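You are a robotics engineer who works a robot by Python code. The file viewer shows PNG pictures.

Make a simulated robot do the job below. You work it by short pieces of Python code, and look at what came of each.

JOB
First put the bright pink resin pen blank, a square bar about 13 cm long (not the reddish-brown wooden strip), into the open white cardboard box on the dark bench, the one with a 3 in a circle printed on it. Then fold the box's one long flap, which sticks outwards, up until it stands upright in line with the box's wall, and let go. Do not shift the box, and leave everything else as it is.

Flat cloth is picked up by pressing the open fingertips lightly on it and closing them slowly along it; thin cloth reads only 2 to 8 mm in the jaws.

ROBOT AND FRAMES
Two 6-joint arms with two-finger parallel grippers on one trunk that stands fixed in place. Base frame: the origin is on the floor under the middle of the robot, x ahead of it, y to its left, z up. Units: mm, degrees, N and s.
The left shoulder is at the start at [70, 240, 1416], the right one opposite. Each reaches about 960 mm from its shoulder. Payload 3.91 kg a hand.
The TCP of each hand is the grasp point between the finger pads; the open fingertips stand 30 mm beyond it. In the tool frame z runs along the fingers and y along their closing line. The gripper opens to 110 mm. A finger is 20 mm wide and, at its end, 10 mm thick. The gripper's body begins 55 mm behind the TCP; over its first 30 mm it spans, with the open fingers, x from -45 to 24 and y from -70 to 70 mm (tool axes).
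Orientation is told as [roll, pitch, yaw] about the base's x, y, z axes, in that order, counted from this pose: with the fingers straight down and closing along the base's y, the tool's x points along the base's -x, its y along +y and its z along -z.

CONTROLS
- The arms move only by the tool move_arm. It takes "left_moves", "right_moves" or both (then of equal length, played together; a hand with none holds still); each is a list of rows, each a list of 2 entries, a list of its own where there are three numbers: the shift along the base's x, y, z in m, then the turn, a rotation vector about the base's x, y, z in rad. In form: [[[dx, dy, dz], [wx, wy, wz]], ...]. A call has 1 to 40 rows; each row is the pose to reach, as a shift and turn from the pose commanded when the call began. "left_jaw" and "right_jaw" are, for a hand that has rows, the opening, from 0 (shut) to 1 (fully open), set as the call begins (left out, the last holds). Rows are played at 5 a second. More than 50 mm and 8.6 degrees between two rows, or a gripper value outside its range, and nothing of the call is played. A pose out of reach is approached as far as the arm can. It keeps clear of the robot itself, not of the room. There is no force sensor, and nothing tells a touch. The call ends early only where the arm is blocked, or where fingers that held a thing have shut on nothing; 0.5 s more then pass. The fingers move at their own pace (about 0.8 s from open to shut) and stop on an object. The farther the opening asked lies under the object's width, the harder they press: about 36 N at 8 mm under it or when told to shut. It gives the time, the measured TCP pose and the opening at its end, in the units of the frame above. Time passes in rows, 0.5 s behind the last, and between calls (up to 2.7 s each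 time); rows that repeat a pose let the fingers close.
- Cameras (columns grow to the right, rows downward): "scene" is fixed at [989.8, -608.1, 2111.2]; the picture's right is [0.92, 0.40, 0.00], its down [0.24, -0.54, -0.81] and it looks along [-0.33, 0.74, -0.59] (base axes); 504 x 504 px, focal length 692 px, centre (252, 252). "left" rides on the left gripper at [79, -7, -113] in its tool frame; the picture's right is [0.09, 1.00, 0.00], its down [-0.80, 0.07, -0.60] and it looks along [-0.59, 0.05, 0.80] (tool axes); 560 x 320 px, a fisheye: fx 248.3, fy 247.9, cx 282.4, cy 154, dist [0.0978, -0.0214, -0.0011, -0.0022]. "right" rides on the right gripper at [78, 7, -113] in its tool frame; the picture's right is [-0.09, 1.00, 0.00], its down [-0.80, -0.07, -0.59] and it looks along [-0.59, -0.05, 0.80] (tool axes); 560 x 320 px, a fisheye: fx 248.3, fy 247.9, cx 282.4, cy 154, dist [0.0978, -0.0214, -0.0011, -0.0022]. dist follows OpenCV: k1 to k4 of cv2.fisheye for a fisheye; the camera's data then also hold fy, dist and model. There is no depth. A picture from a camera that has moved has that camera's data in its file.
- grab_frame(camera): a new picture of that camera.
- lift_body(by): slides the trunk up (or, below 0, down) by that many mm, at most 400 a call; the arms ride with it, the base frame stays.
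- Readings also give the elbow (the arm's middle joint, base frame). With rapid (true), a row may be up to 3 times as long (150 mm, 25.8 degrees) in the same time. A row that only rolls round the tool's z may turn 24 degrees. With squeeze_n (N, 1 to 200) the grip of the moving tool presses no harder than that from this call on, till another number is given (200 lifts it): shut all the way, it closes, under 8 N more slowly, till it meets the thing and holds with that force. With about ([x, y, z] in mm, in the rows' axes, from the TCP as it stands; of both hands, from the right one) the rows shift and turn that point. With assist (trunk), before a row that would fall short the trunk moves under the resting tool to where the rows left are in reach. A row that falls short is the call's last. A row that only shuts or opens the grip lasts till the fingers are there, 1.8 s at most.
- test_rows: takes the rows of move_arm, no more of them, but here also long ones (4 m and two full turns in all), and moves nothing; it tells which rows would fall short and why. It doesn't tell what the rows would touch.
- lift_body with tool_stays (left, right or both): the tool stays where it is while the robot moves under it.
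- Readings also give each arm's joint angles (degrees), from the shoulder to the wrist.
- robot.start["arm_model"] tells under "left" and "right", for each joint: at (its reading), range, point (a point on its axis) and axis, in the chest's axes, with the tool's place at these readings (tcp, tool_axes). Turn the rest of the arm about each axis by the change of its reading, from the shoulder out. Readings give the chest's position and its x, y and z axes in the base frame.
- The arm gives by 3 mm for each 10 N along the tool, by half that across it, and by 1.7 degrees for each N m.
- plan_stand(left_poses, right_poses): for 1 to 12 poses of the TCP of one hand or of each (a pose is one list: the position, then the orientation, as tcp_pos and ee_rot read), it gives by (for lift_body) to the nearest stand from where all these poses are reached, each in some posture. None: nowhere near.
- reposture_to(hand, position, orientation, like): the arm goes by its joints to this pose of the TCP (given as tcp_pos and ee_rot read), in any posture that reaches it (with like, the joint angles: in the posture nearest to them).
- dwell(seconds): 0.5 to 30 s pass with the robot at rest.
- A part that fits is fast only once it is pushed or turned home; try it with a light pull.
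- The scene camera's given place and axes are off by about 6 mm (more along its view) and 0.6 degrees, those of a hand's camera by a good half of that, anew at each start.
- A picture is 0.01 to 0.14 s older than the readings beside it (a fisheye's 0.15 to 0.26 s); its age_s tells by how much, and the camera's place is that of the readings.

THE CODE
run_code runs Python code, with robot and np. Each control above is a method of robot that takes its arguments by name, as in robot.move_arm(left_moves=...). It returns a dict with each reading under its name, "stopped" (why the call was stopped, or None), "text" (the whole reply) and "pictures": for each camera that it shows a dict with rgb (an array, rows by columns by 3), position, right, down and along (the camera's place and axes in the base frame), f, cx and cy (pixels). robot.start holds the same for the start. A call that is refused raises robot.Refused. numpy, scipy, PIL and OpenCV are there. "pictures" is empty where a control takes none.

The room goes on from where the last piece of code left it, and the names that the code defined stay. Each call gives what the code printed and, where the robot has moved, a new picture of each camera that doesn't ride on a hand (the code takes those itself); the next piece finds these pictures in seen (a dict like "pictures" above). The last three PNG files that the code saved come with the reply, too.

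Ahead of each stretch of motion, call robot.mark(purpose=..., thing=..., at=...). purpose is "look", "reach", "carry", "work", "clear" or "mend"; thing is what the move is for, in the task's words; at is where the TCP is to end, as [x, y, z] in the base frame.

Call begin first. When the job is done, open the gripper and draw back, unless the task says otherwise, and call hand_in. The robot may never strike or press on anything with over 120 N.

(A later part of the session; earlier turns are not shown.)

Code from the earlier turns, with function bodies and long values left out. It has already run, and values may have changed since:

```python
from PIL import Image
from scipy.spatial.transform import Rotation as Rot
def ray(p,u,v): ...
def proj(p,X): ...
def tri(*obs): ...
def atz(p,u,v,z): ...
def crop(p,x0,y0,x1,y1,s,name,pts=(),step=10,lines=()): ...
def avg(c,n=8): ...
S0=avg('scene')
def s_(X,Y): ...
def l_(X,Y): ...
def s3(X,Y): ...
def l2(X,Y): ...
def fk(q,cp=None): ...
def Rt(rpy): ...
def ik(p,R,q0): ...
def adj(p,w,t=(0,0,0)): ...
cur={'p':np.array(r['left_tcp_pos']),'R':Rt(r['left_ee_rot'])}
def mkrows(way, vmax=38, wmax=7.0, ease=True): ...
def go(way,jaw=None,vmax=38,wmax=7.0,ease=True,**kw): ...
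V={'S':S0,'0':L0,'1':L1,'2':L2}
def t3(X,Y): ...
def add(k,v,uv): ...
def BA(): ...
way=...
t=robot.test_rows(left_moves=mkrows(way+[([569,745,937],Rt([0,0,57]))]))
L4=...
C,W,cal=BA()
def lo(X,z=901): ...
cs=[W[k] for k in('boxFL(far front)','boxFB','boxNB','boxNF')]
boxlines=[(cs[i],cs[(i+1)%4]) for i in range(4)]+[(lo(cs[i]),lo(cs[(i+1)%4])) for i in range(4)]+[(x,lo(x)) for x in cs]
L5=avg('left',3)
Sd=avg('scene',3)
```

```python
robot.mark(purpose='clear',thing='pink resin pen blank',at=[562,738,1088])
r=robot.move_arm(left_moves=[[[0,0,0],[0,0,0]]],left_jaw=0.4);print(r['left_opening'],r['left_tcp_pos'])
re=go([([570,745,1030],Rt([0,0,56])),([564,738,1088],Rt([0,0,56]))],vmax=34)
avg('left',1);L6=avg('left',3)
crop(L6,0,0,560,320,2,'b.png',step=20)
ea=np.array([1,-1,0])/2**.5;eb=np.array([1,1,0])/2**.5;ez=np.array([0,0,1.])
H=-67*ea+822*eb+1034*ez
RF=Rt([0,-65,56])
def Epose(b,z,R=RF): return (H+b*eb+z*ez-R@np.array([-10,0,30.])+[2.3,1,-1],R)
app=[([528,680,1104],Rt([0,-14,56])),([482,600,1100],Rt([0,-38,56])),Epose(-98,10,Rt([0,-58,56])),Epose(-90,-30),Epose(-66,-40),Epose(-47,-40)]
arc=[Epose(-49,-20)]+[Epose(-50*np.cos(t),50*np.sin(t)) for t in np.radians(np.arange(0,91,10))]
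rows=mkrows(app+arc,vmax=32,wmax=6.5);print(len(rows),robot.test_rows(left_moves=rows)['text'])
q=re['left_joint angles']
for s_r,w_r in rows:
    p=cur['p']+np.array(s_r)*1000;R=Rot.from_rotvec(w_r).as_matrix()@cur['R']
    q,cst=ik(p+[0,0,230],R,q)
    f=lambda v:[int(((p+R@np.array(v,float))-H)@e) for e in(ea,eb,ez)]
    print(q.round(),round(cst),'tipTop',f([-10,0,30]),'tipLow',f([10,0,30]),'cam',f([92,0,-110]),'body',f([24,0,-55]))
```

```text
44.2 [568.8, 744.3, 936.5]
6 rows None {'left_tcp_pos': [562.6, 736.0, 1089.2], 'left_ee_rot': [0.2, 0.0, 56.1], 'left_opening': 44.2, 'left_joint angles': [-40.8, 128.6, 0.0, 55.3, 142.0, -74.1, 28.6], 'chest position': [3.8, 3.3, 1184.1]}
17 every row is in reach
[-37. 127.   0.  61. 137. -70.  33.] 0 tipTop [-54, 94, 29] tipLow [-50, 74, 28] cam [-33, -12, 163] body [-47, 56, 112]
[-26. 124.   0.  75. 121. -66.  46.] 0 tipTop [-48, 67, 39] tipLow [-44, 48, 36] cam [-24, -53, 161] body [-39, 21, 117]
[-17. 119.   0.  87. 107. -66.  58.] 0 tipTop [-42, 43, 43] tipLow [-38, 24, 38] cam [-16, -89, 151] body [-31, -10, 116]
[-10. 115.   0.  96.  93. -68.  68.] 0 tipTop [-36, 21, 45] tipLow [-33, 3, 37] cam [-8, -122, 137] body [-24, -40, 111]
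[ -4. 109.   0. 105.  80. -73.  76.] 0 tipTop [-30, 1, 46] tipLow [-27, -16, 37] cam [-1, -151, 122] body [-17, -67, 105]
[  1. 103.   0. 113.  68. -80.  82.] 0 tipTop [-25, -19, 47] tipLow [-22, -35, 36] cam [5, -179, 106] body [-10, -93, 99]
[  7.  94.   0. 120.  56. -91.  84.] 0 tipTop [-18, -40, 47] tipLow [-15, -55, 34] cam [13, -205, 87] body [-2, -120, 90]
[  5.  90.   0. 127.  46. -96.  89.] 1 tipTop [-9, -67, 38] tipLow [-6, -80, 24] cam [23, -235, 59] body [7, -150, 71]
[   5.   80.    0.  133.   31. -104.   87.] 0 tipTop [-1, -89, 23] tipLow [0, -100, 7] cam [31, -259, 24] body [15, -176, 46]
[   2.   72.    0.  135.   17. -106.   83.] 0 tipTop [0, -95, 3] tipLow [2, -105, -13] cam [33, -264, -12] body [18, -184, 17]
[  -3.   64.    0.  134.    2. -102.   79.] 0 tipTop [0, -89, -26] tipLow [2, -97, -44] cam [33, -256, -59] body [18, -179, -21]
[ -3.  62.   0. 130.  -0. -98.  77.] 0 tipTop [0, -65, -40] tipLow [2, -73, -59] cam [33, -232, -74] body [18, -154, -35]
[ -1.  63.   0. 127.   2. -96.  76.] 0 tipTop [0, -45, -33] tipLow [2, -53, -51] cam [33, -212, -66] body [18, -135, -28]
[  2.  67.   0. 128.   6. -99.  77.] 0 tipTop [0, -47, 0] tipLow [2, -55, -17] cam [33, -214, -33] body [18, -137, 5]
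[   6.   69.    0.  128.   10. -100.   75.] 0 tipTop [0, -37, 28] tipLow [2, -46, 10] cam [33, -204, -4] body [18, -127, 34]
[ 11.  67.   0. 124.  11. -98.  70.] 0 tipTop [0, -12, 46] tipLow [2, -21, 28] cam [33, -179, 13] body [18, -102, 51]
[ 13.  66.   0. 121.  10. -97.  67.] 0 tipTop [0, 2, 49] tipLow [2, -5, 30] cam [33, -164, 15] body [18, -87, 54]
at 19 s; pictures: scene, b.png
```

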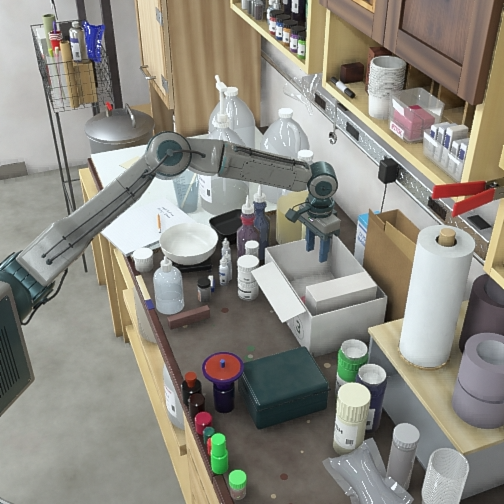

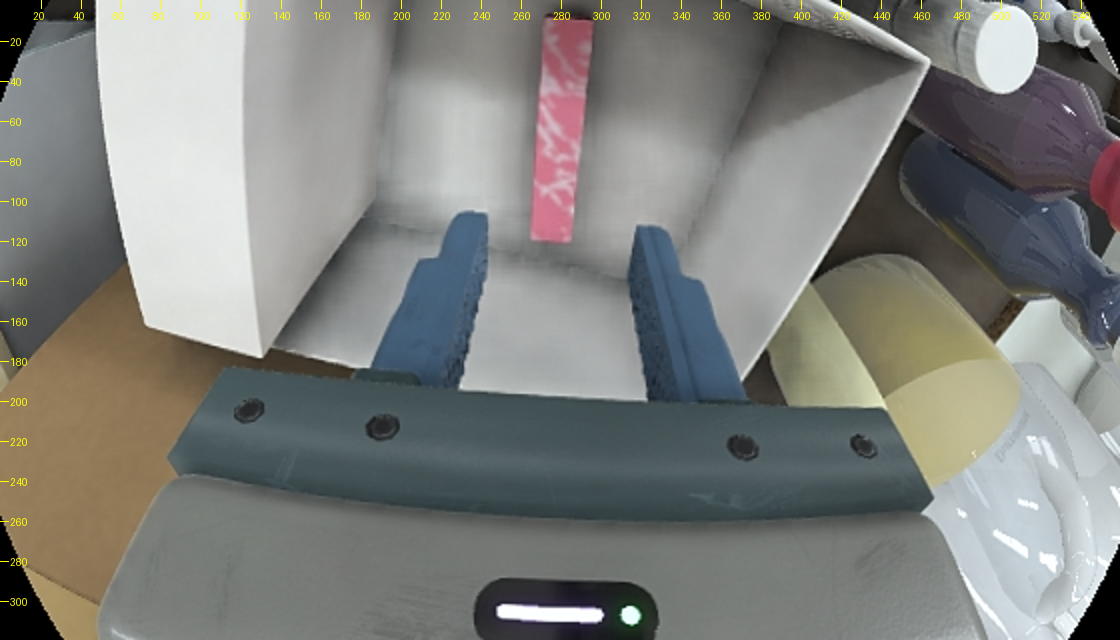

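```python
RF=Rt([0,-65,64])
def Epose(b,z,R=RF,a=0): return (H+a*ea+b*eb+z*ez-R@np.array([-10,0,30.])+[2.3,1,-1],R)
app=[Epose(45,42,Rt([0,-14,62]),-30),Epose(-35,44,Rt([0,-34,66]),-2),Epose(-92,14,Rt([0,-55,65])),Epose(-90,-28),Epose(-70,-40),Epose(-49,-41)]
arc=[Epose(-50,-20)]+[Epose(-50*np.cos(t)-3,50*np.sin(t)) for t in np.radians(np.arange(0,91,10))]
def check(rows,q):
  print(len(rows),robot.test_rows(left_moves=rows)['text'])
  for s_r,w_r in rows:
    p=cur['p']+np.array(s_r)*1000;R=Rot.from_rotvec(w_r).as_matrix()@cur['R']
    q,cst=ik(p+[0,0,230],R,q)
    f=lambda v:[int(((p+R@np.array(v,float))-H)@e) for e in(ea,eb,ez)]
    print(q.round(),round(cst),'elbow',(fk(q)[2][3]-[0,0,230]).round(),'tipTop',f([-10,0,30]),'tipLow',f([10,0,30]),'cam',(p+R@[92,0,-110]).round(),'body',(p+R@[24,-70,-100]).round())
check(mkrows(app+arc,vmax=26,wmax=6),re['left_joint angles'])
```

```text
20 every row is in reach
[-39. 128.   0.  59. 139. -71.  33.] 0 elbow [ 245.  561. 1371.] tipTop [-52, 98, 27] tipLow [-48, 79, 27] cam [ 508.  646. 1198.] body [ 604.  665. 1190.]
[-31. 127.   0.  70. 129. -67.  44.] 0 elbow [ 214.  569. 1384.] tipTop [-43, 78, 34] tipLow [-38, 59, 32] cam [ 499.  614. 1196.] body [ 595.  637. 1194.]
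[-25. 125.   0.  79. 119. -65.  55.] 0 elbow [ 188.  576. 1390.] tipTop [-33, 58, 39] tipLow [-28, 39, 35] cam [ 490.  583. 1191.] body [ 584.  609. 1194.]
[-20. 123.   0.  88. 108. -64.  67.] 0 elbow [ 167.  582. 1391.] tipTop [-25, 38, 41] tipLow [-19, 19, 36] cam [ 480.  552. 1182.] body [ 573.  580. 1191.]
[-17. 122.   0.  96.  98. -64.  78.] 0 elbow [ 152.  586. 1390.] tipTop [-16, 15, 42] tipLow [-10, -1, 35] cam [ 470.  520. 1170.] body [ 562.  549. 1185.]
[-14. 122.   0. 104.  89. -65.  89.] 0 elbow [ 144.  587. 1391.] tipTop [-8, -6, 42] tipLow [-1, -23, 33] cam [ 459.  490. 1156.] body [ 550.  519. 1178.]
[-13. 122.   0. 111.  81. -68.  99.] 0 elbow [ 140.  587. 1393.] tipTop [-2, -27, 43] tipLow [3, -42, 32] cam [ 447.  464. 1141.] body [ 537.  493. 1169.]
[-13. 122.   0. 117.  73. -70. 107.] 0 elbow [ 139.  587. 1393.] tipTop [0, -45, 41] tipLow [6, -60, 29] cam [ 434.  444. 1123.] body [ 522.  470. 1157.]
[-14. 122.   0. 123.  64. -74. 116.] 0 elbow [ 143.  588. 1391.] tipTop [1, -66, 35] tipLow [6, -80, 21] cam [ 418.  425. 1100.] body [ 505.  447. 1140.]
[-18. 123.   0. 128.  56. -78. 125.] 0 elbow [ 156.  585. 1390.] tipTop [1, -83, 25] tipLow [5, -95, 9] cam [ 404.  412. 1072.] body [ 489.  430. 1118.]
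[-23. 124.   0. 131.  49. -81. 133.] 0 elbow [ 179.  578. 1391.] tipTop [0, -89, 12] tipLow [4, -100, -3] cam [ 398.  408. 1043.] body [ 481.  421. 1093.]
[-32. 128.   0. 132.  40. -85. 143.] 0 elbow [ 220.  564. 1387.] tipTop [0, -88, -8] tipLow [4, -97, -26] cam [ 398.  411. 1002.] body [ 478.  417. 1057.]
[-39. 131.   0. 131.  36. -87. 150.] 0 elbow [ 255.  551. 1379.] tipTop [0, -87, -30] tipLow [3, -95, -48] cam [398. 414. 970.] body [ 478.  417. 1027.]
[-41. 130.   0. 127.  35. -84. 149.] 0 elbow [ 260.  552. 1372.] tipTop [0, -63, -41] tipLow [3, -71, -59] cam [415. 431. 959.] body [ 495.  434. 1017.]
[-40. 130.   0. 124.  35. -82. 147.] 0 elbow [ 255.  556. 1371.] tipTop [0, -46, -37] tipLow [3, -54, -55] cam [427. 442. 964.] body [ 506.  445. 1021.]
[-35. 128.   0. 126.  37. -83. 142.] 0 elbow [ 230.  564. 1380.] tipTop [0, -49, -9] tipLow [3, -57, -27] cam [425. 440. 991.] body [ 504.  443. 1049.]
[-30. 126.   0. 126.  38. -83. 137.] 0 elbow [ 209.  570. 1386.] tipTop [0, -47, 15] tipLow [3, -55, -3] cam [ 426.  441. 1016.] body [ 506.  445. 1073.]
[-27. 126.   0. 125.  40. -82. 133.] 0 elbow [ 195.  573. 1390.] tipTop [0, -34, 35] tipLow [3, -42, 17] cam [ 436.  451. 1036.] body [ 515.  454. 1094.]
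[-26. 126.   0. 121.  41. -79. 129.] 0 elbow [ 192.  573. 1392.] tipTop [0, -12, 47] tipLow [3, -20, 29] cam [ 451.  466. 1048.] body [ 530.  469. 1106.]
[-26. 126.   0. 119.  41. -78. 129.] 0 elbow [ 194.  572. 1393.] tipTop [0, 0, 49] tipLow [3, -8, 30] cam [ 460.  475. 1050.] body [ 539.  478. 1107.]
at 19 s; pictures: scene
```

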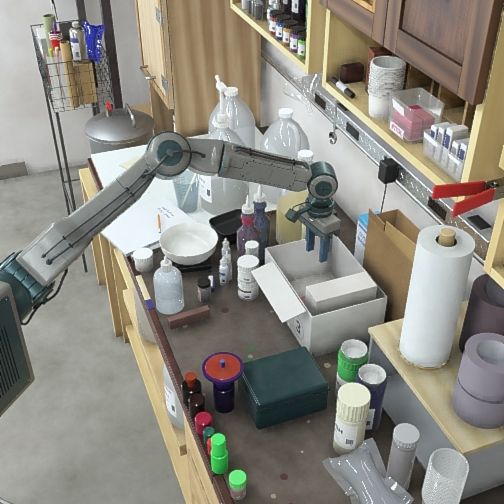

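```python
RF=Rt([0,-65,61])
def Epose(b,z,R=RF,a=0): return (H+a*ea+b*eb+z*ez-R@np.array([-10,0,30.])+[2.3,1,-1],R)
app=[Epose(45,42,Rt([0,-14,62]),-30),Epose(-35,42,Rt([0,-34,65]),-3),Epose(-90,14,Rt([0,-55,63])),Epose(-90,-28),Epose(-72,-41),Epose(-50,-42)]
t=robot.test_rows(left_moves=mkrows(app,28,6.5));print(t['text'])
robot.mark(purpose='reach',thing="the box's long flap",at=[float(x) for x in app[-1][0].round()])
rf=go(app,jaw=0.0,vmax=28,wmax=6.5)
def hc(p):return adj(p,cal[6:9]*np.radians(.3),cal[9:12]*3)
def sc(p):return adj(p,cal[0:3]*np.radians(.5),cal[3:6]*6)
def tipE(r):
    E=np.array(r['left_tcp_pos'])+Rt(r['left_ee_rot'])@[-10,0,30]-H;return np.array([E@ea,E@eb,E@ez]).round(1)
print(tipE(rf))
avg('left',1);L7=hc(avg('left',3));Sf=sc(avg('scene',4))
crop(L7,0,0,560,320,3,'b.png',step=20,lines=boxlines,pts=[W[k] for k in W if 'flap' in k])
crop(Sf,160,220,400,400,5,'a.png')
```

```text
every row is in reach
14 rows None {'left_tcp_pos': [483.1, 565.4, 996.7], 'left_ee_rot': [0.5, -64.9, 60.8], 'left_opening': 0.0, 'left_joint angles': [-38.6, 125.1, 0.0, 126.4, 30.6, -83.2, 142.8], 'chest position': [3.3, 2.9, 1184.1]}
[  0.  -50.4 -41. ]
at 23 s; pictures: scene, b.png, a.png
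```

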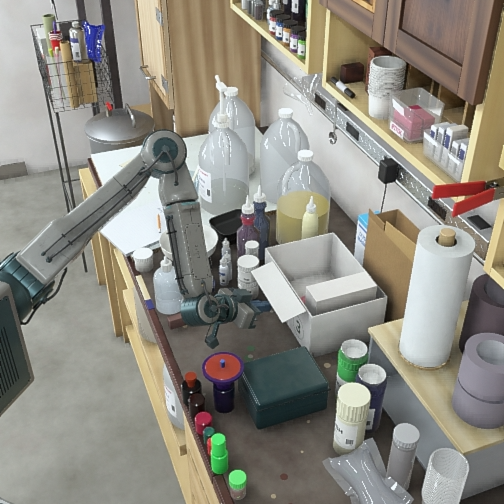

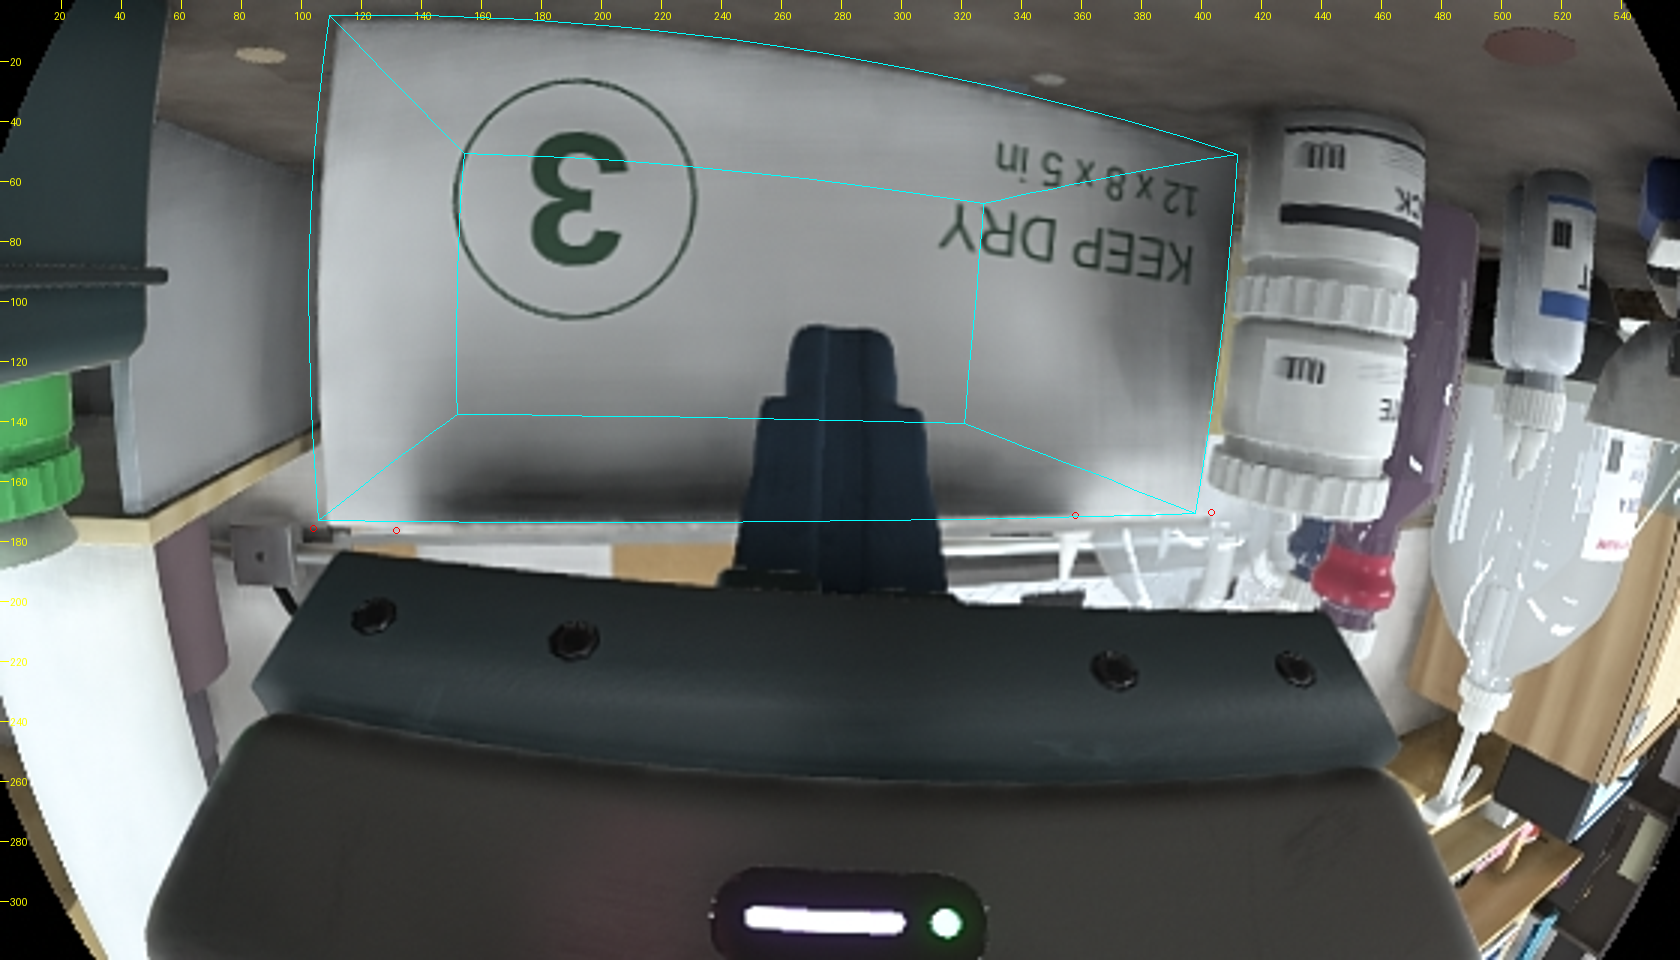

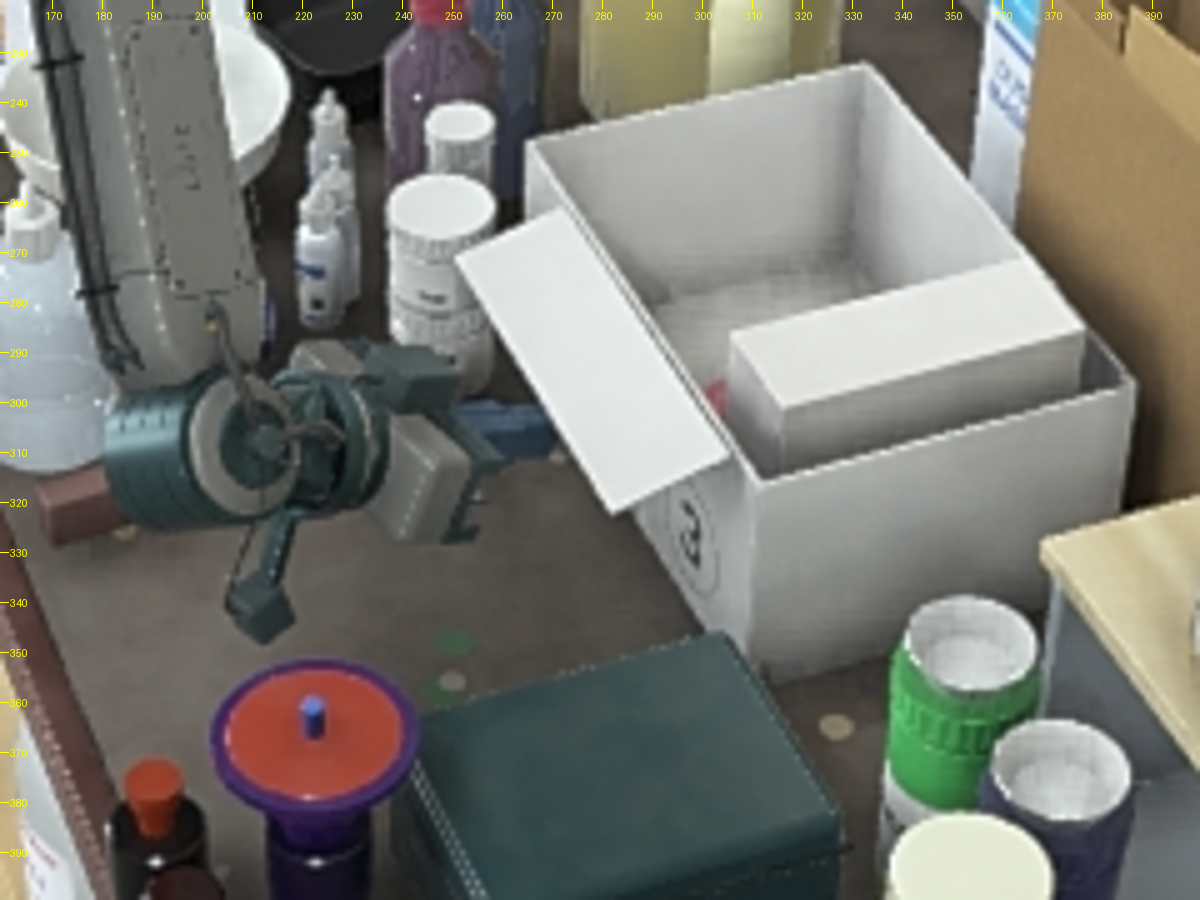

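```python
def arcp(deg,rho=50): t=np.radians(deg);return Epose(-rho*np.cos(t)-3,rho*np.sin(t)-1)
arc=[Epose(-51,-20)]+[arcp(d) for d in list(range(0,90,10))+[93]]
robot.mark(purpose='work',thing="the box's long flap",at=[float(x) for x in arc[-1][0].round()])
rh=go(arc,vmax=9);print(tipE(rh))
def flaplines(deg,Lf=64,hb=0,hz=0):
    t=np.radians(deg);u=-np.cos(t)*eb+np.sin(t)*ez;A=H-103*ea+hb*eb+hz*ez;B_=H+103*ea+hb*eb+hz*ez
    return [(A,A+Lf*u),(A+Lf*u,B_+Lf*u),(B_+Lf*u,B_)]
avg('left',1);L8=hc(avg('left',3));Sh=sc(avg('scene',6))
crop(L8,0,0,560,320,3,'b.png',step=20,lines=flaplines(90))
crop(Sh,230,210,400,370,7,'a.png')
```

```text
15 rows None {'left_tcp_pos': [517.5, 598.6, 1087.7], 'left_ee_rot': [0.6, -65.0, 60.6], 'left_opening': 0.0, 'left_joint angles': [-22.9, 121.6, 0.0, 120.7, 38.0, -78.5, 123.8], 'chest position': [1.9, 1.0, 1184.4]}
[ 0.9 -2.6 50.1]
at 26 s; pictures: scene, b.png, a.png
```

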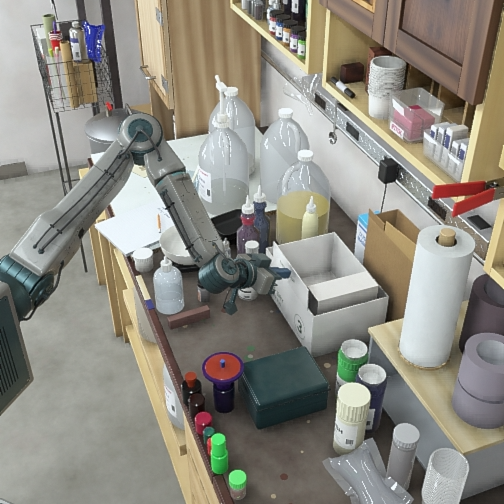

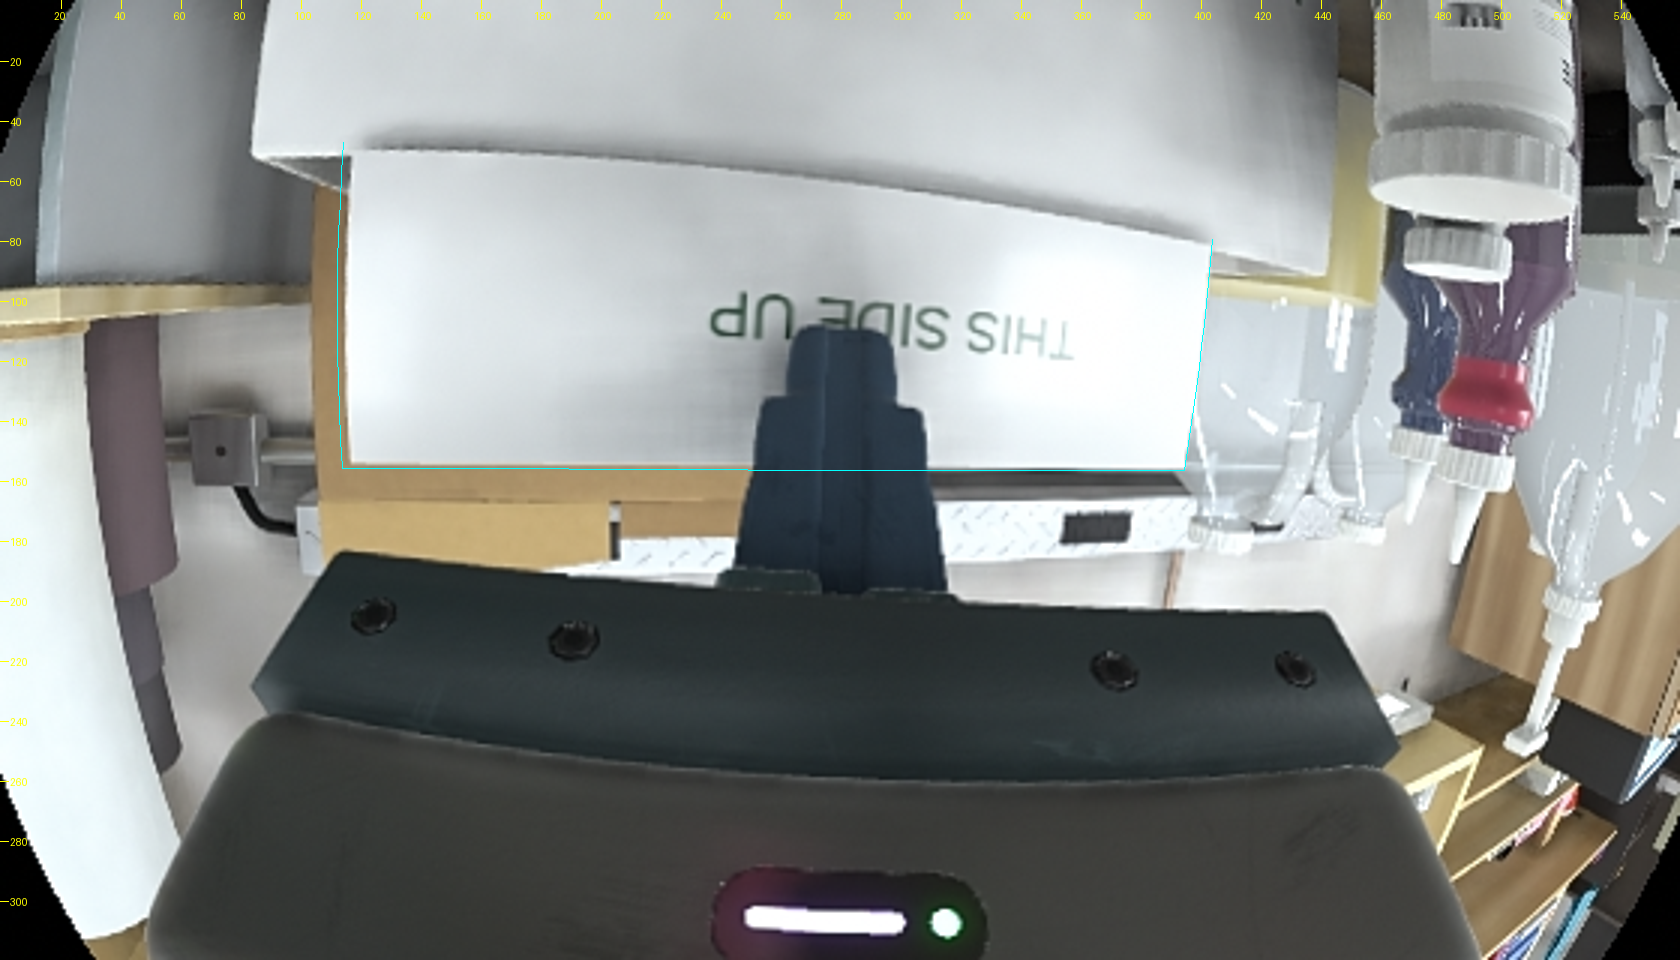

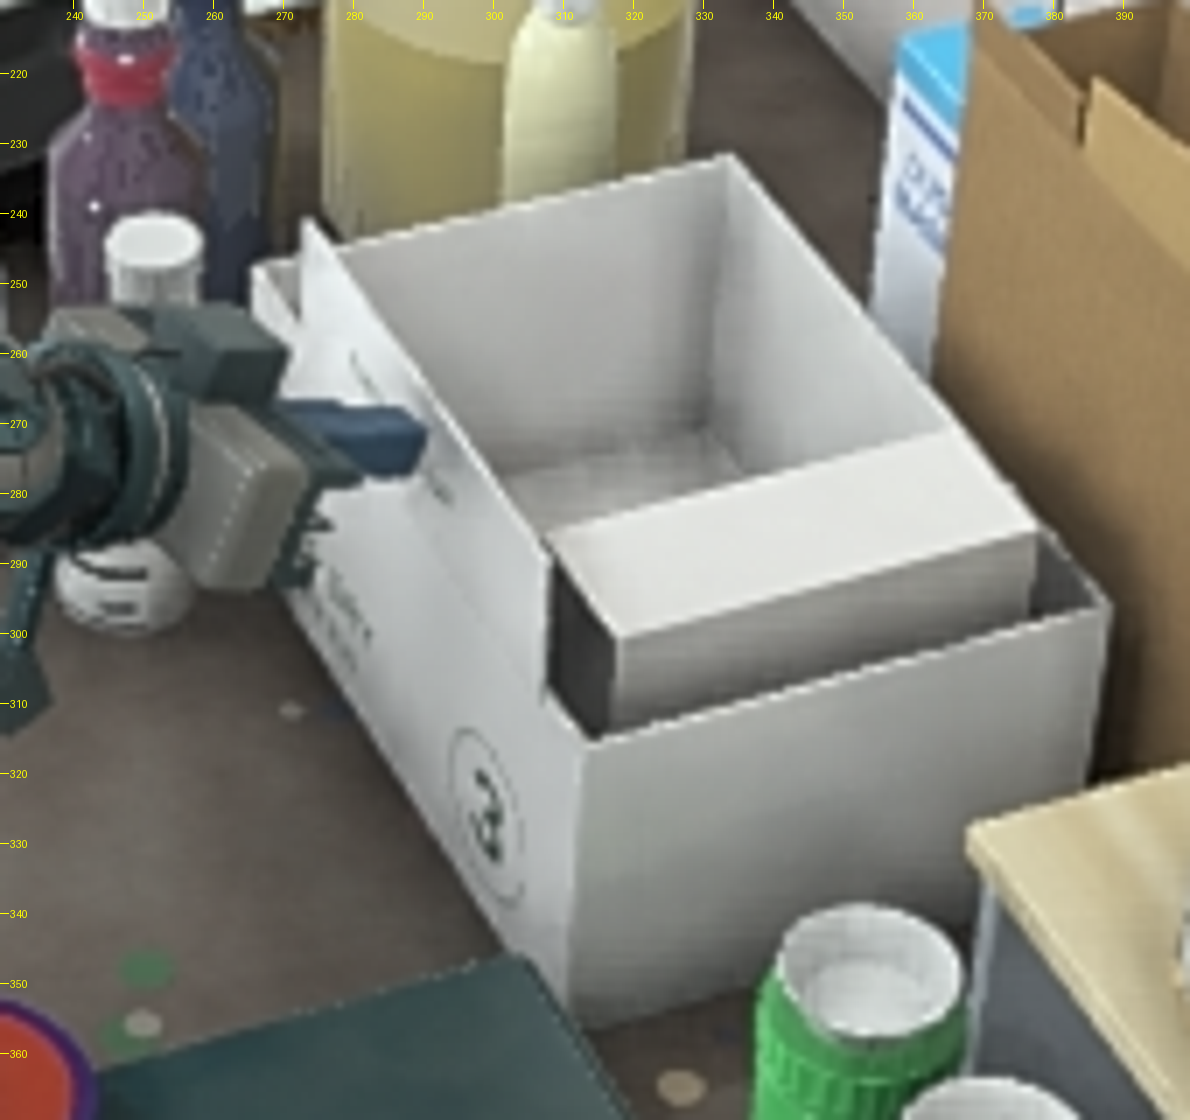

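```python
def bx(X):E=np.array(X)-H;return np.array([E@ea,E@eb,E@ez]).round(1)
def s7(p,X,Y):return (p,230+X/7-.5,210+Y/7-.5)
for n,a,b in [('far tip',(304,218),(1186,468)),('near tip',(549,560),(351,463)),('near root',(545,692),(352,155)),('NF',(586,744),(252,155)),('FL',(251,266),(1328,275))]:
    X,e=tri(s7(Sh,*a),(L8,*t3(*b)));print(n,bx(X),e)
robot.mark(purpose='clear',thing="the box's long flap",at=[float(x) for x in Epose(-28,50)[0].round()])
ri=go([Epose(-28,50)],vmax=12);print(tipE(ri))
avg('left',1);L9=hc(avg('left',3));Si=sc(avg('scene',6))
crop(L9,0,0,560,320,3,'b.png',step=20,lines=flaplines(90))
crop(Si,230,210,400,370,7,'a.png')
crop(S0,230,210,400,370,7,'c.png')
```

```text
far tip [-101.9   -2.    63. ] [0.4, 0.4]
near tip [1.016e+02 1.000e-01 6.240e+01] [0.8, 0.8]
near root [101.3   1.9   2.6] [0.7, 0.7]
NF [125.8   5.8   0.3] [0.7, 0.7]
FL [-158.3    1.4    2.1] [0.9, 0.9]
4 rows None {'left_tcp_pos': [499.3, 581.8, 1088.2], 'left_ee_rot': [0.6, -64.8, 60.7], 'left_opening': 0.0, 'left_joint angles': [-21.0, 120.3, 0.0, 125.3, 37.6, -82.7, 124.5], 'chest position': [3.7, 1.3, 1184.0]}
[ -0.1 -27.4  50.5]
at 27 s; pictures: scene, b.png, a.png, c.png
```

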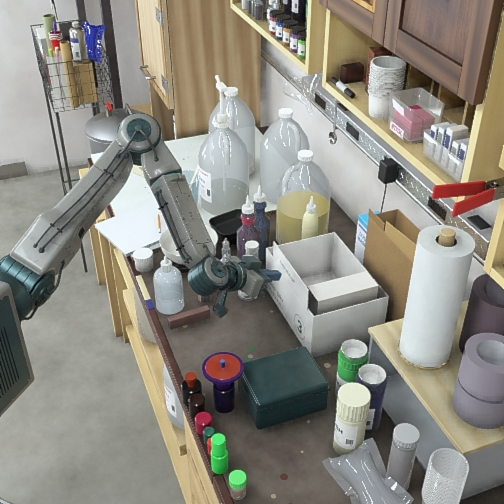

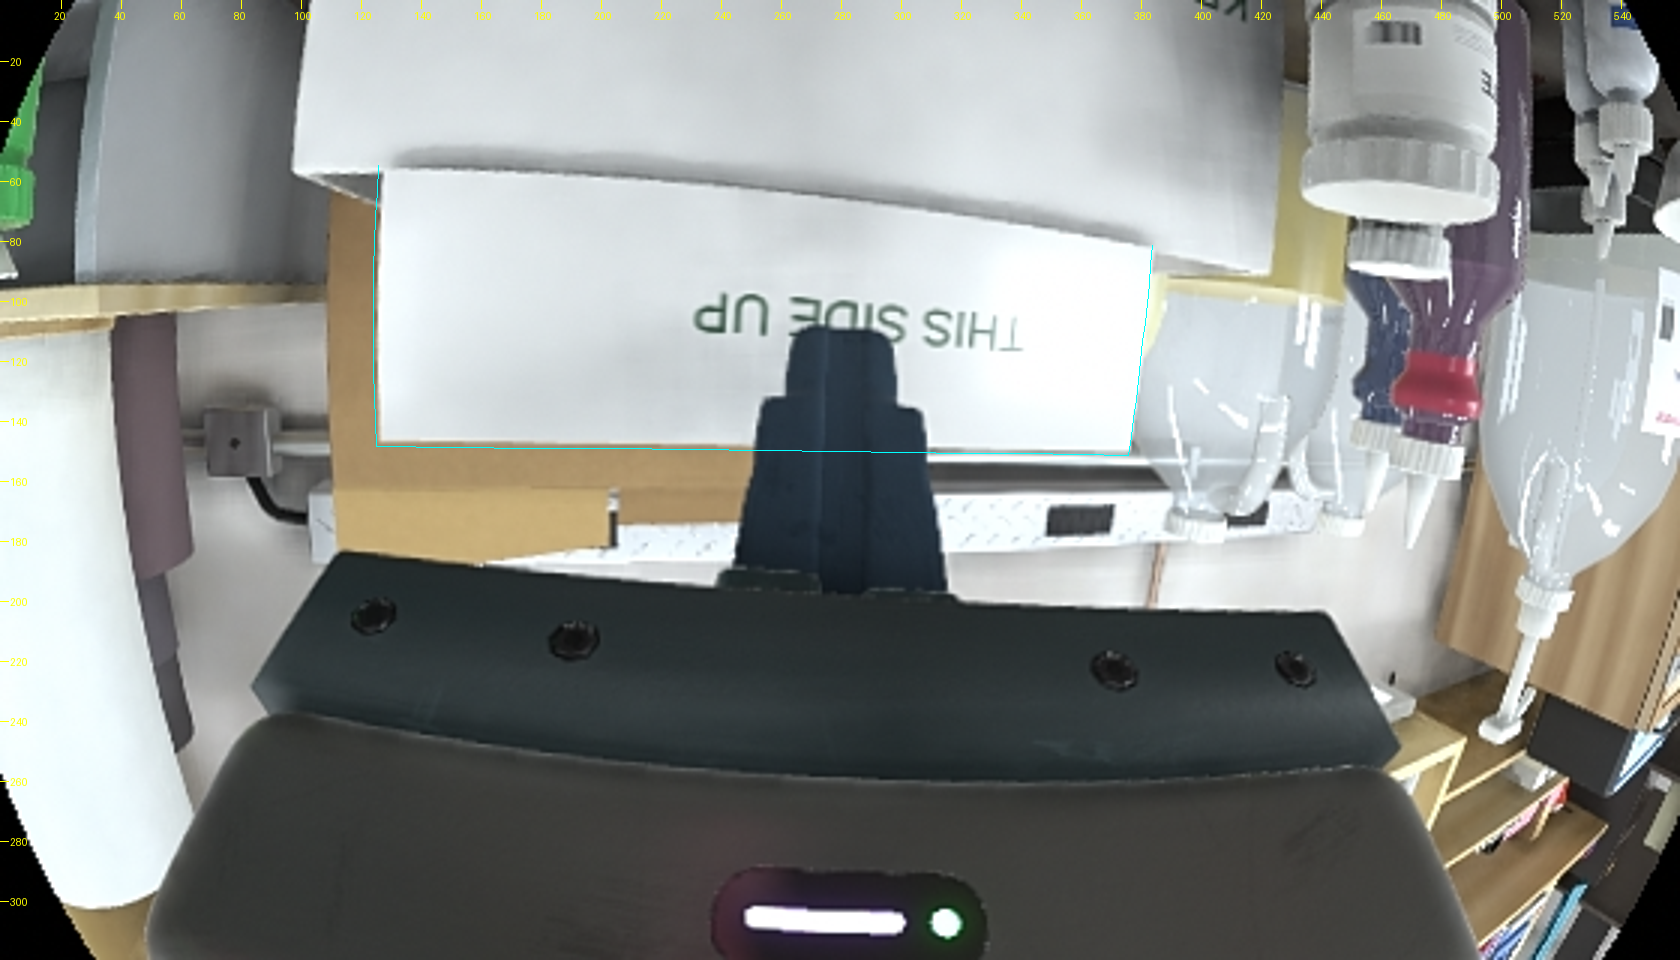

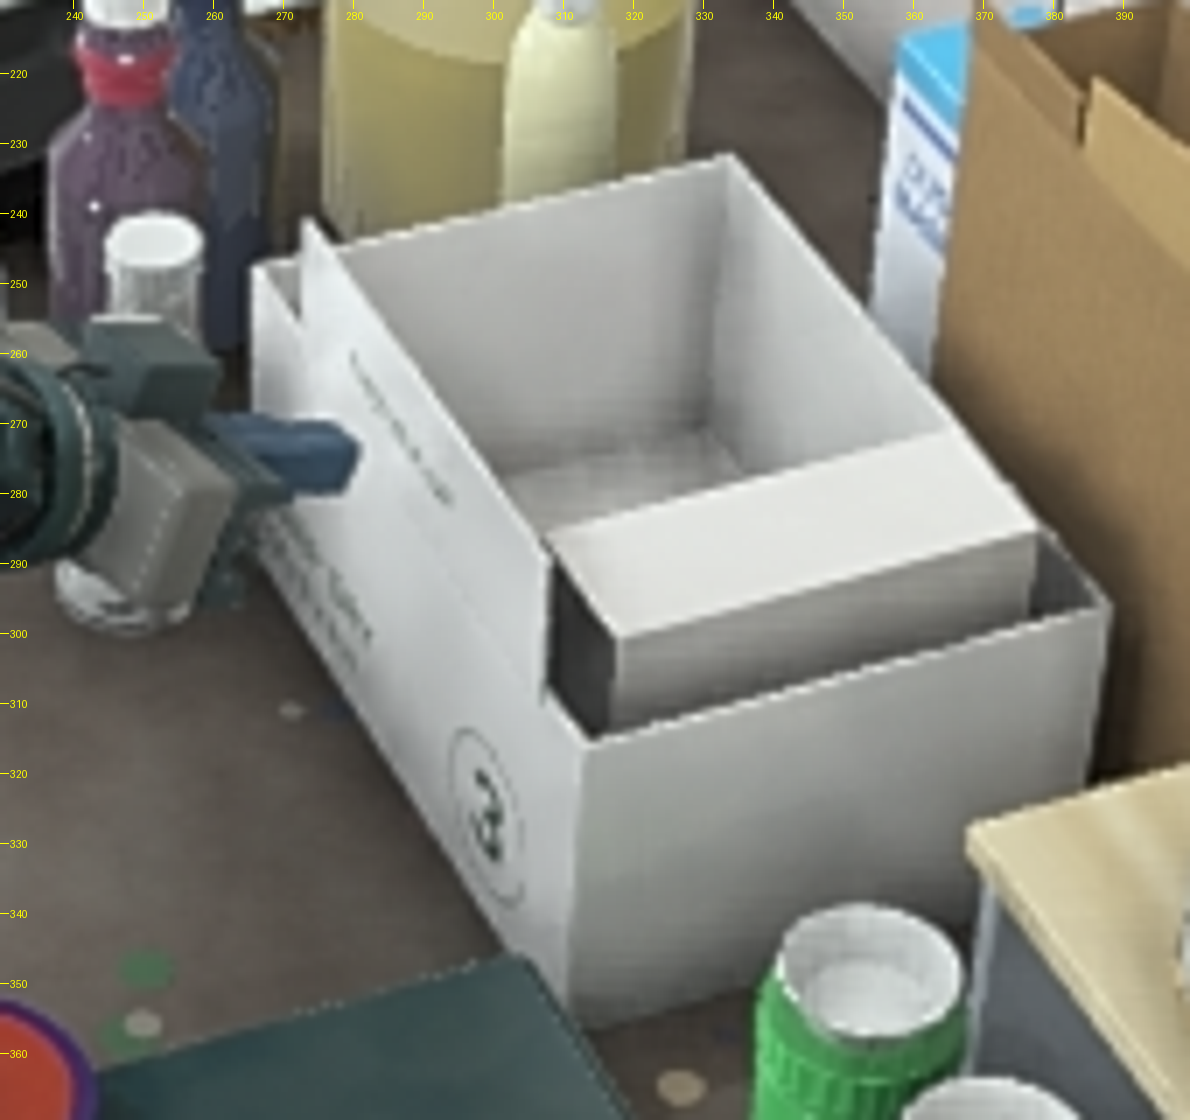

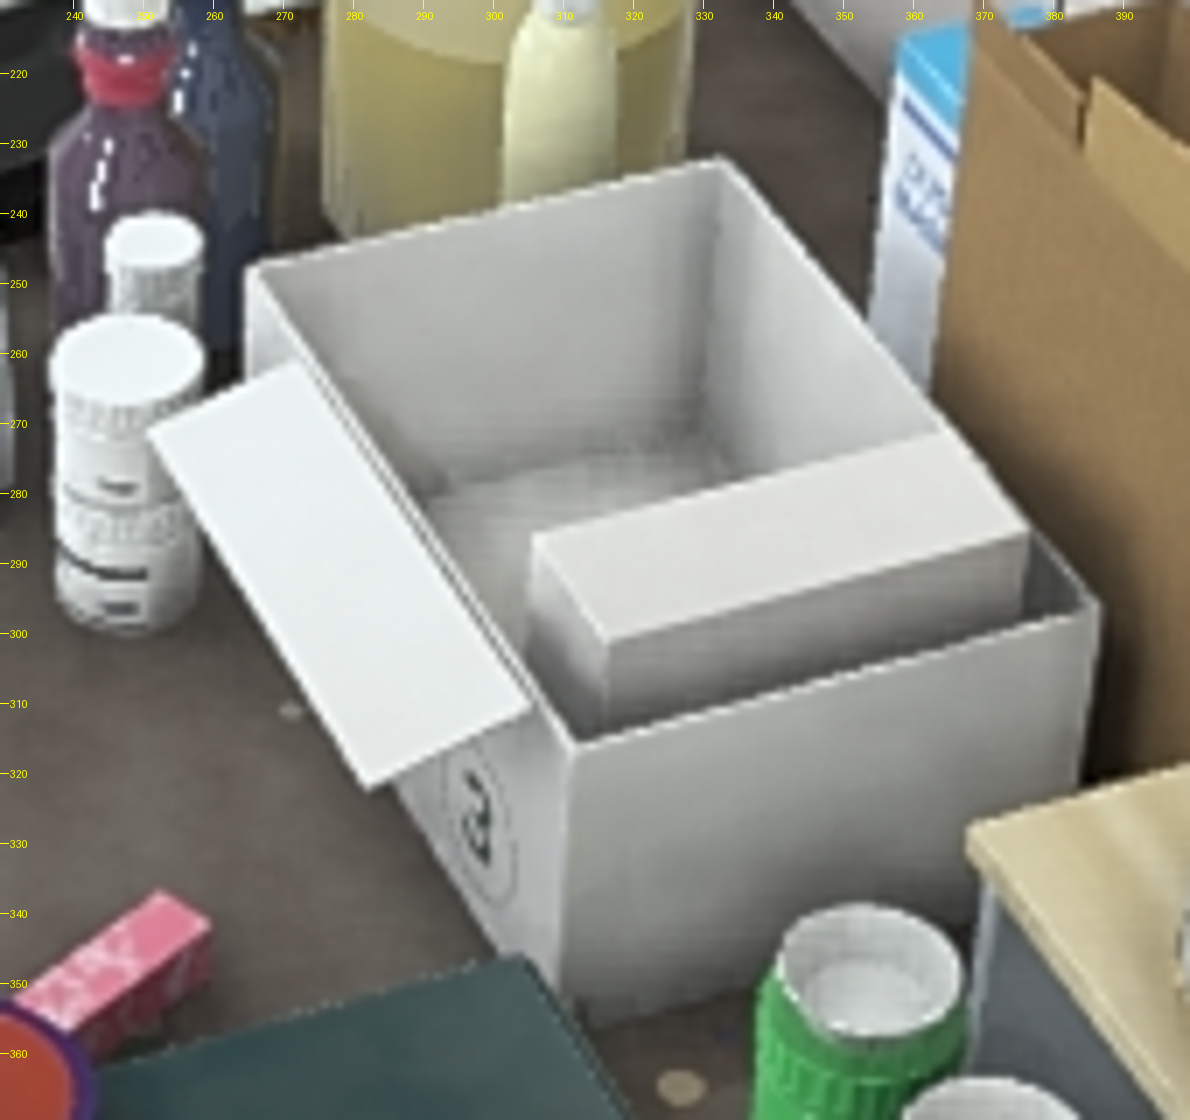

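```python
way=[([484,555,1150],Rt([0,-52,62])),([480,545,1260],Rt([0,-30,63]))]
print(robot.test_rows(left_moves=mkrows(way))['text'])
robot.mark(purpose='clear',thing="the box's long flap",at=[480,545,1260])
rj=go(way,jaw=1.0)
avg('left',1);L10=hc(avg('left',3));Sj=sc(avg('scene',6))
crop(L10,0,0,560,320,3,'b.png',step=20)
a=Sj['rgb'].astype(float);b=S0['rgb'].astype(float)
Image.fromarray(np.hstack([S0['rgb'],Sj['rgb'],np.clip(abs(a-b)*3,0,255).astype(np.uint8)])).resize((2016,672),Image.BICUBIC).save('a.png')
crop(Sj,230,210,400,370,6,'c.png')
```

```text
every row is in reach
7 rows None {'left_tcp_pos': [478.3, 543.9, 1260.7], 'left_ee_rot': [0.0, -30.0, 63.1], 'left_opening': 110.1, 'left_joint angles': [1.9, 136.8, 0.0, 108.1, 105.2, -72.8, 83.3], 'chest position': [3.2, 1.5, 1184.0]}
at 29 s; pictures: scene, b.png, c.png
```

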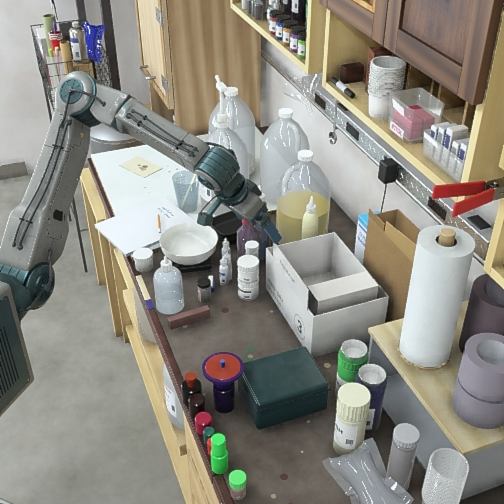

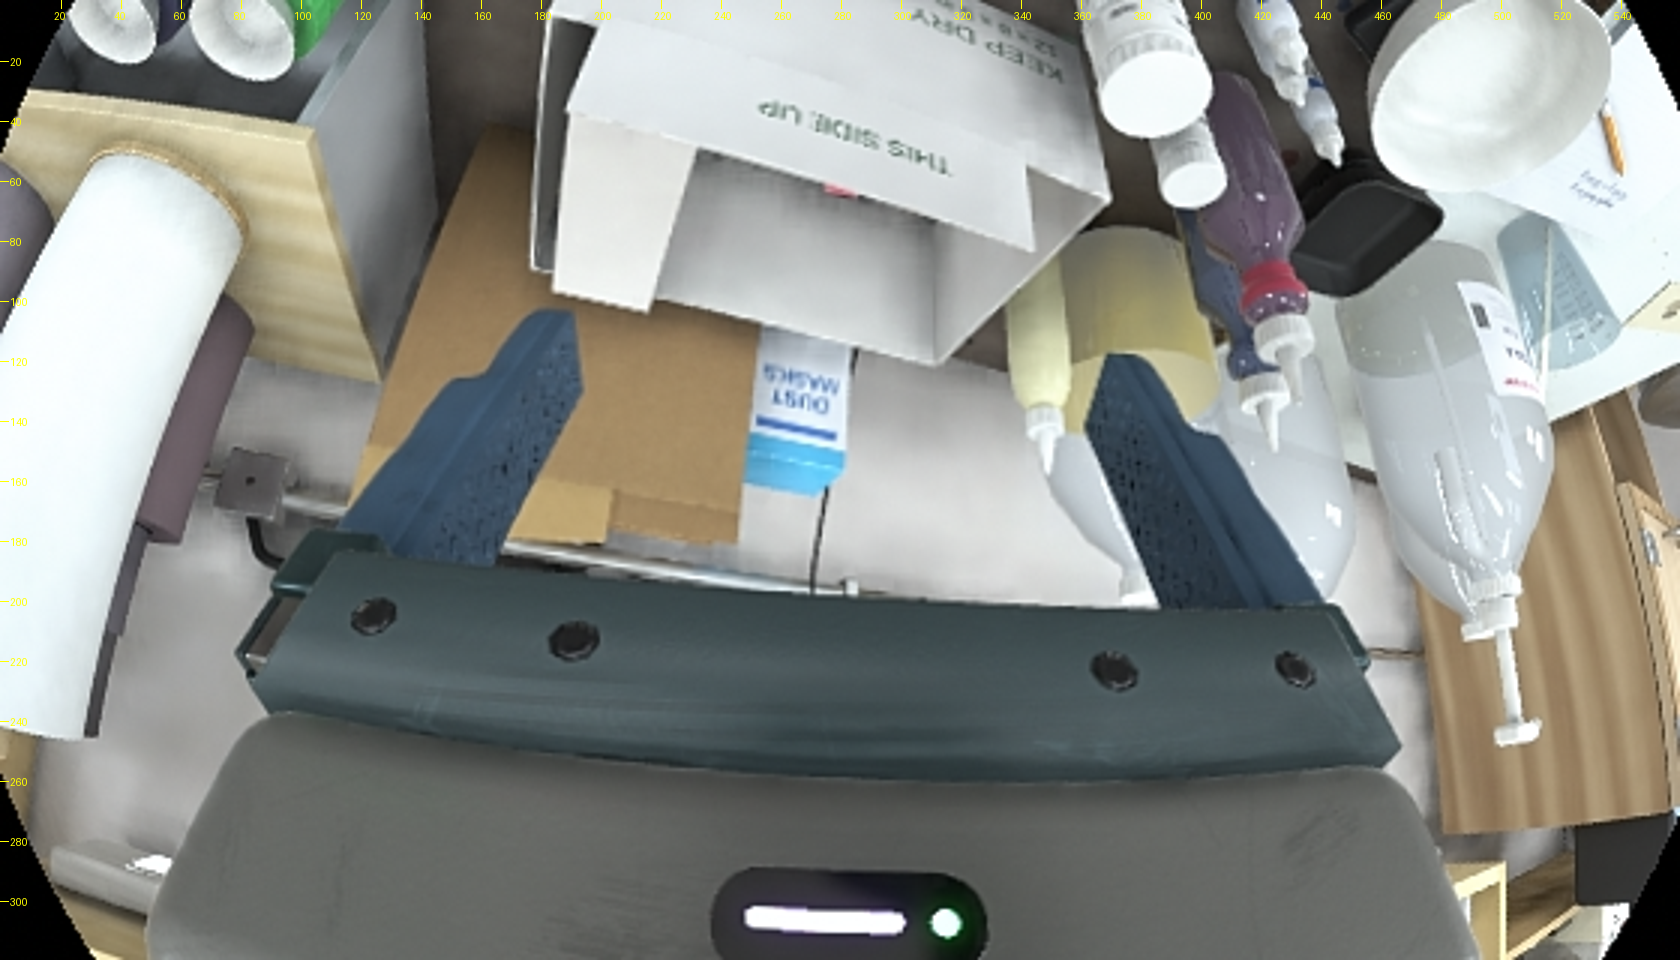

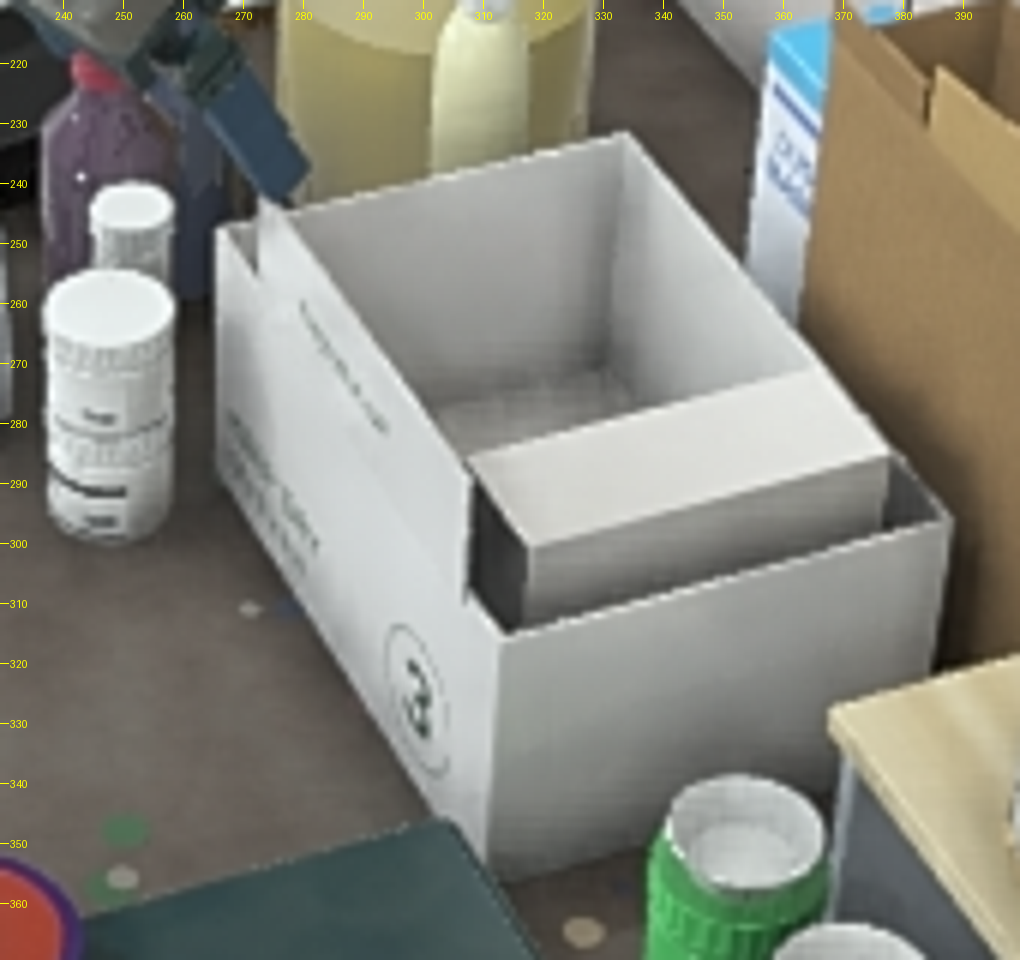

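Request:
hand_in()

```text
Handed in.
```

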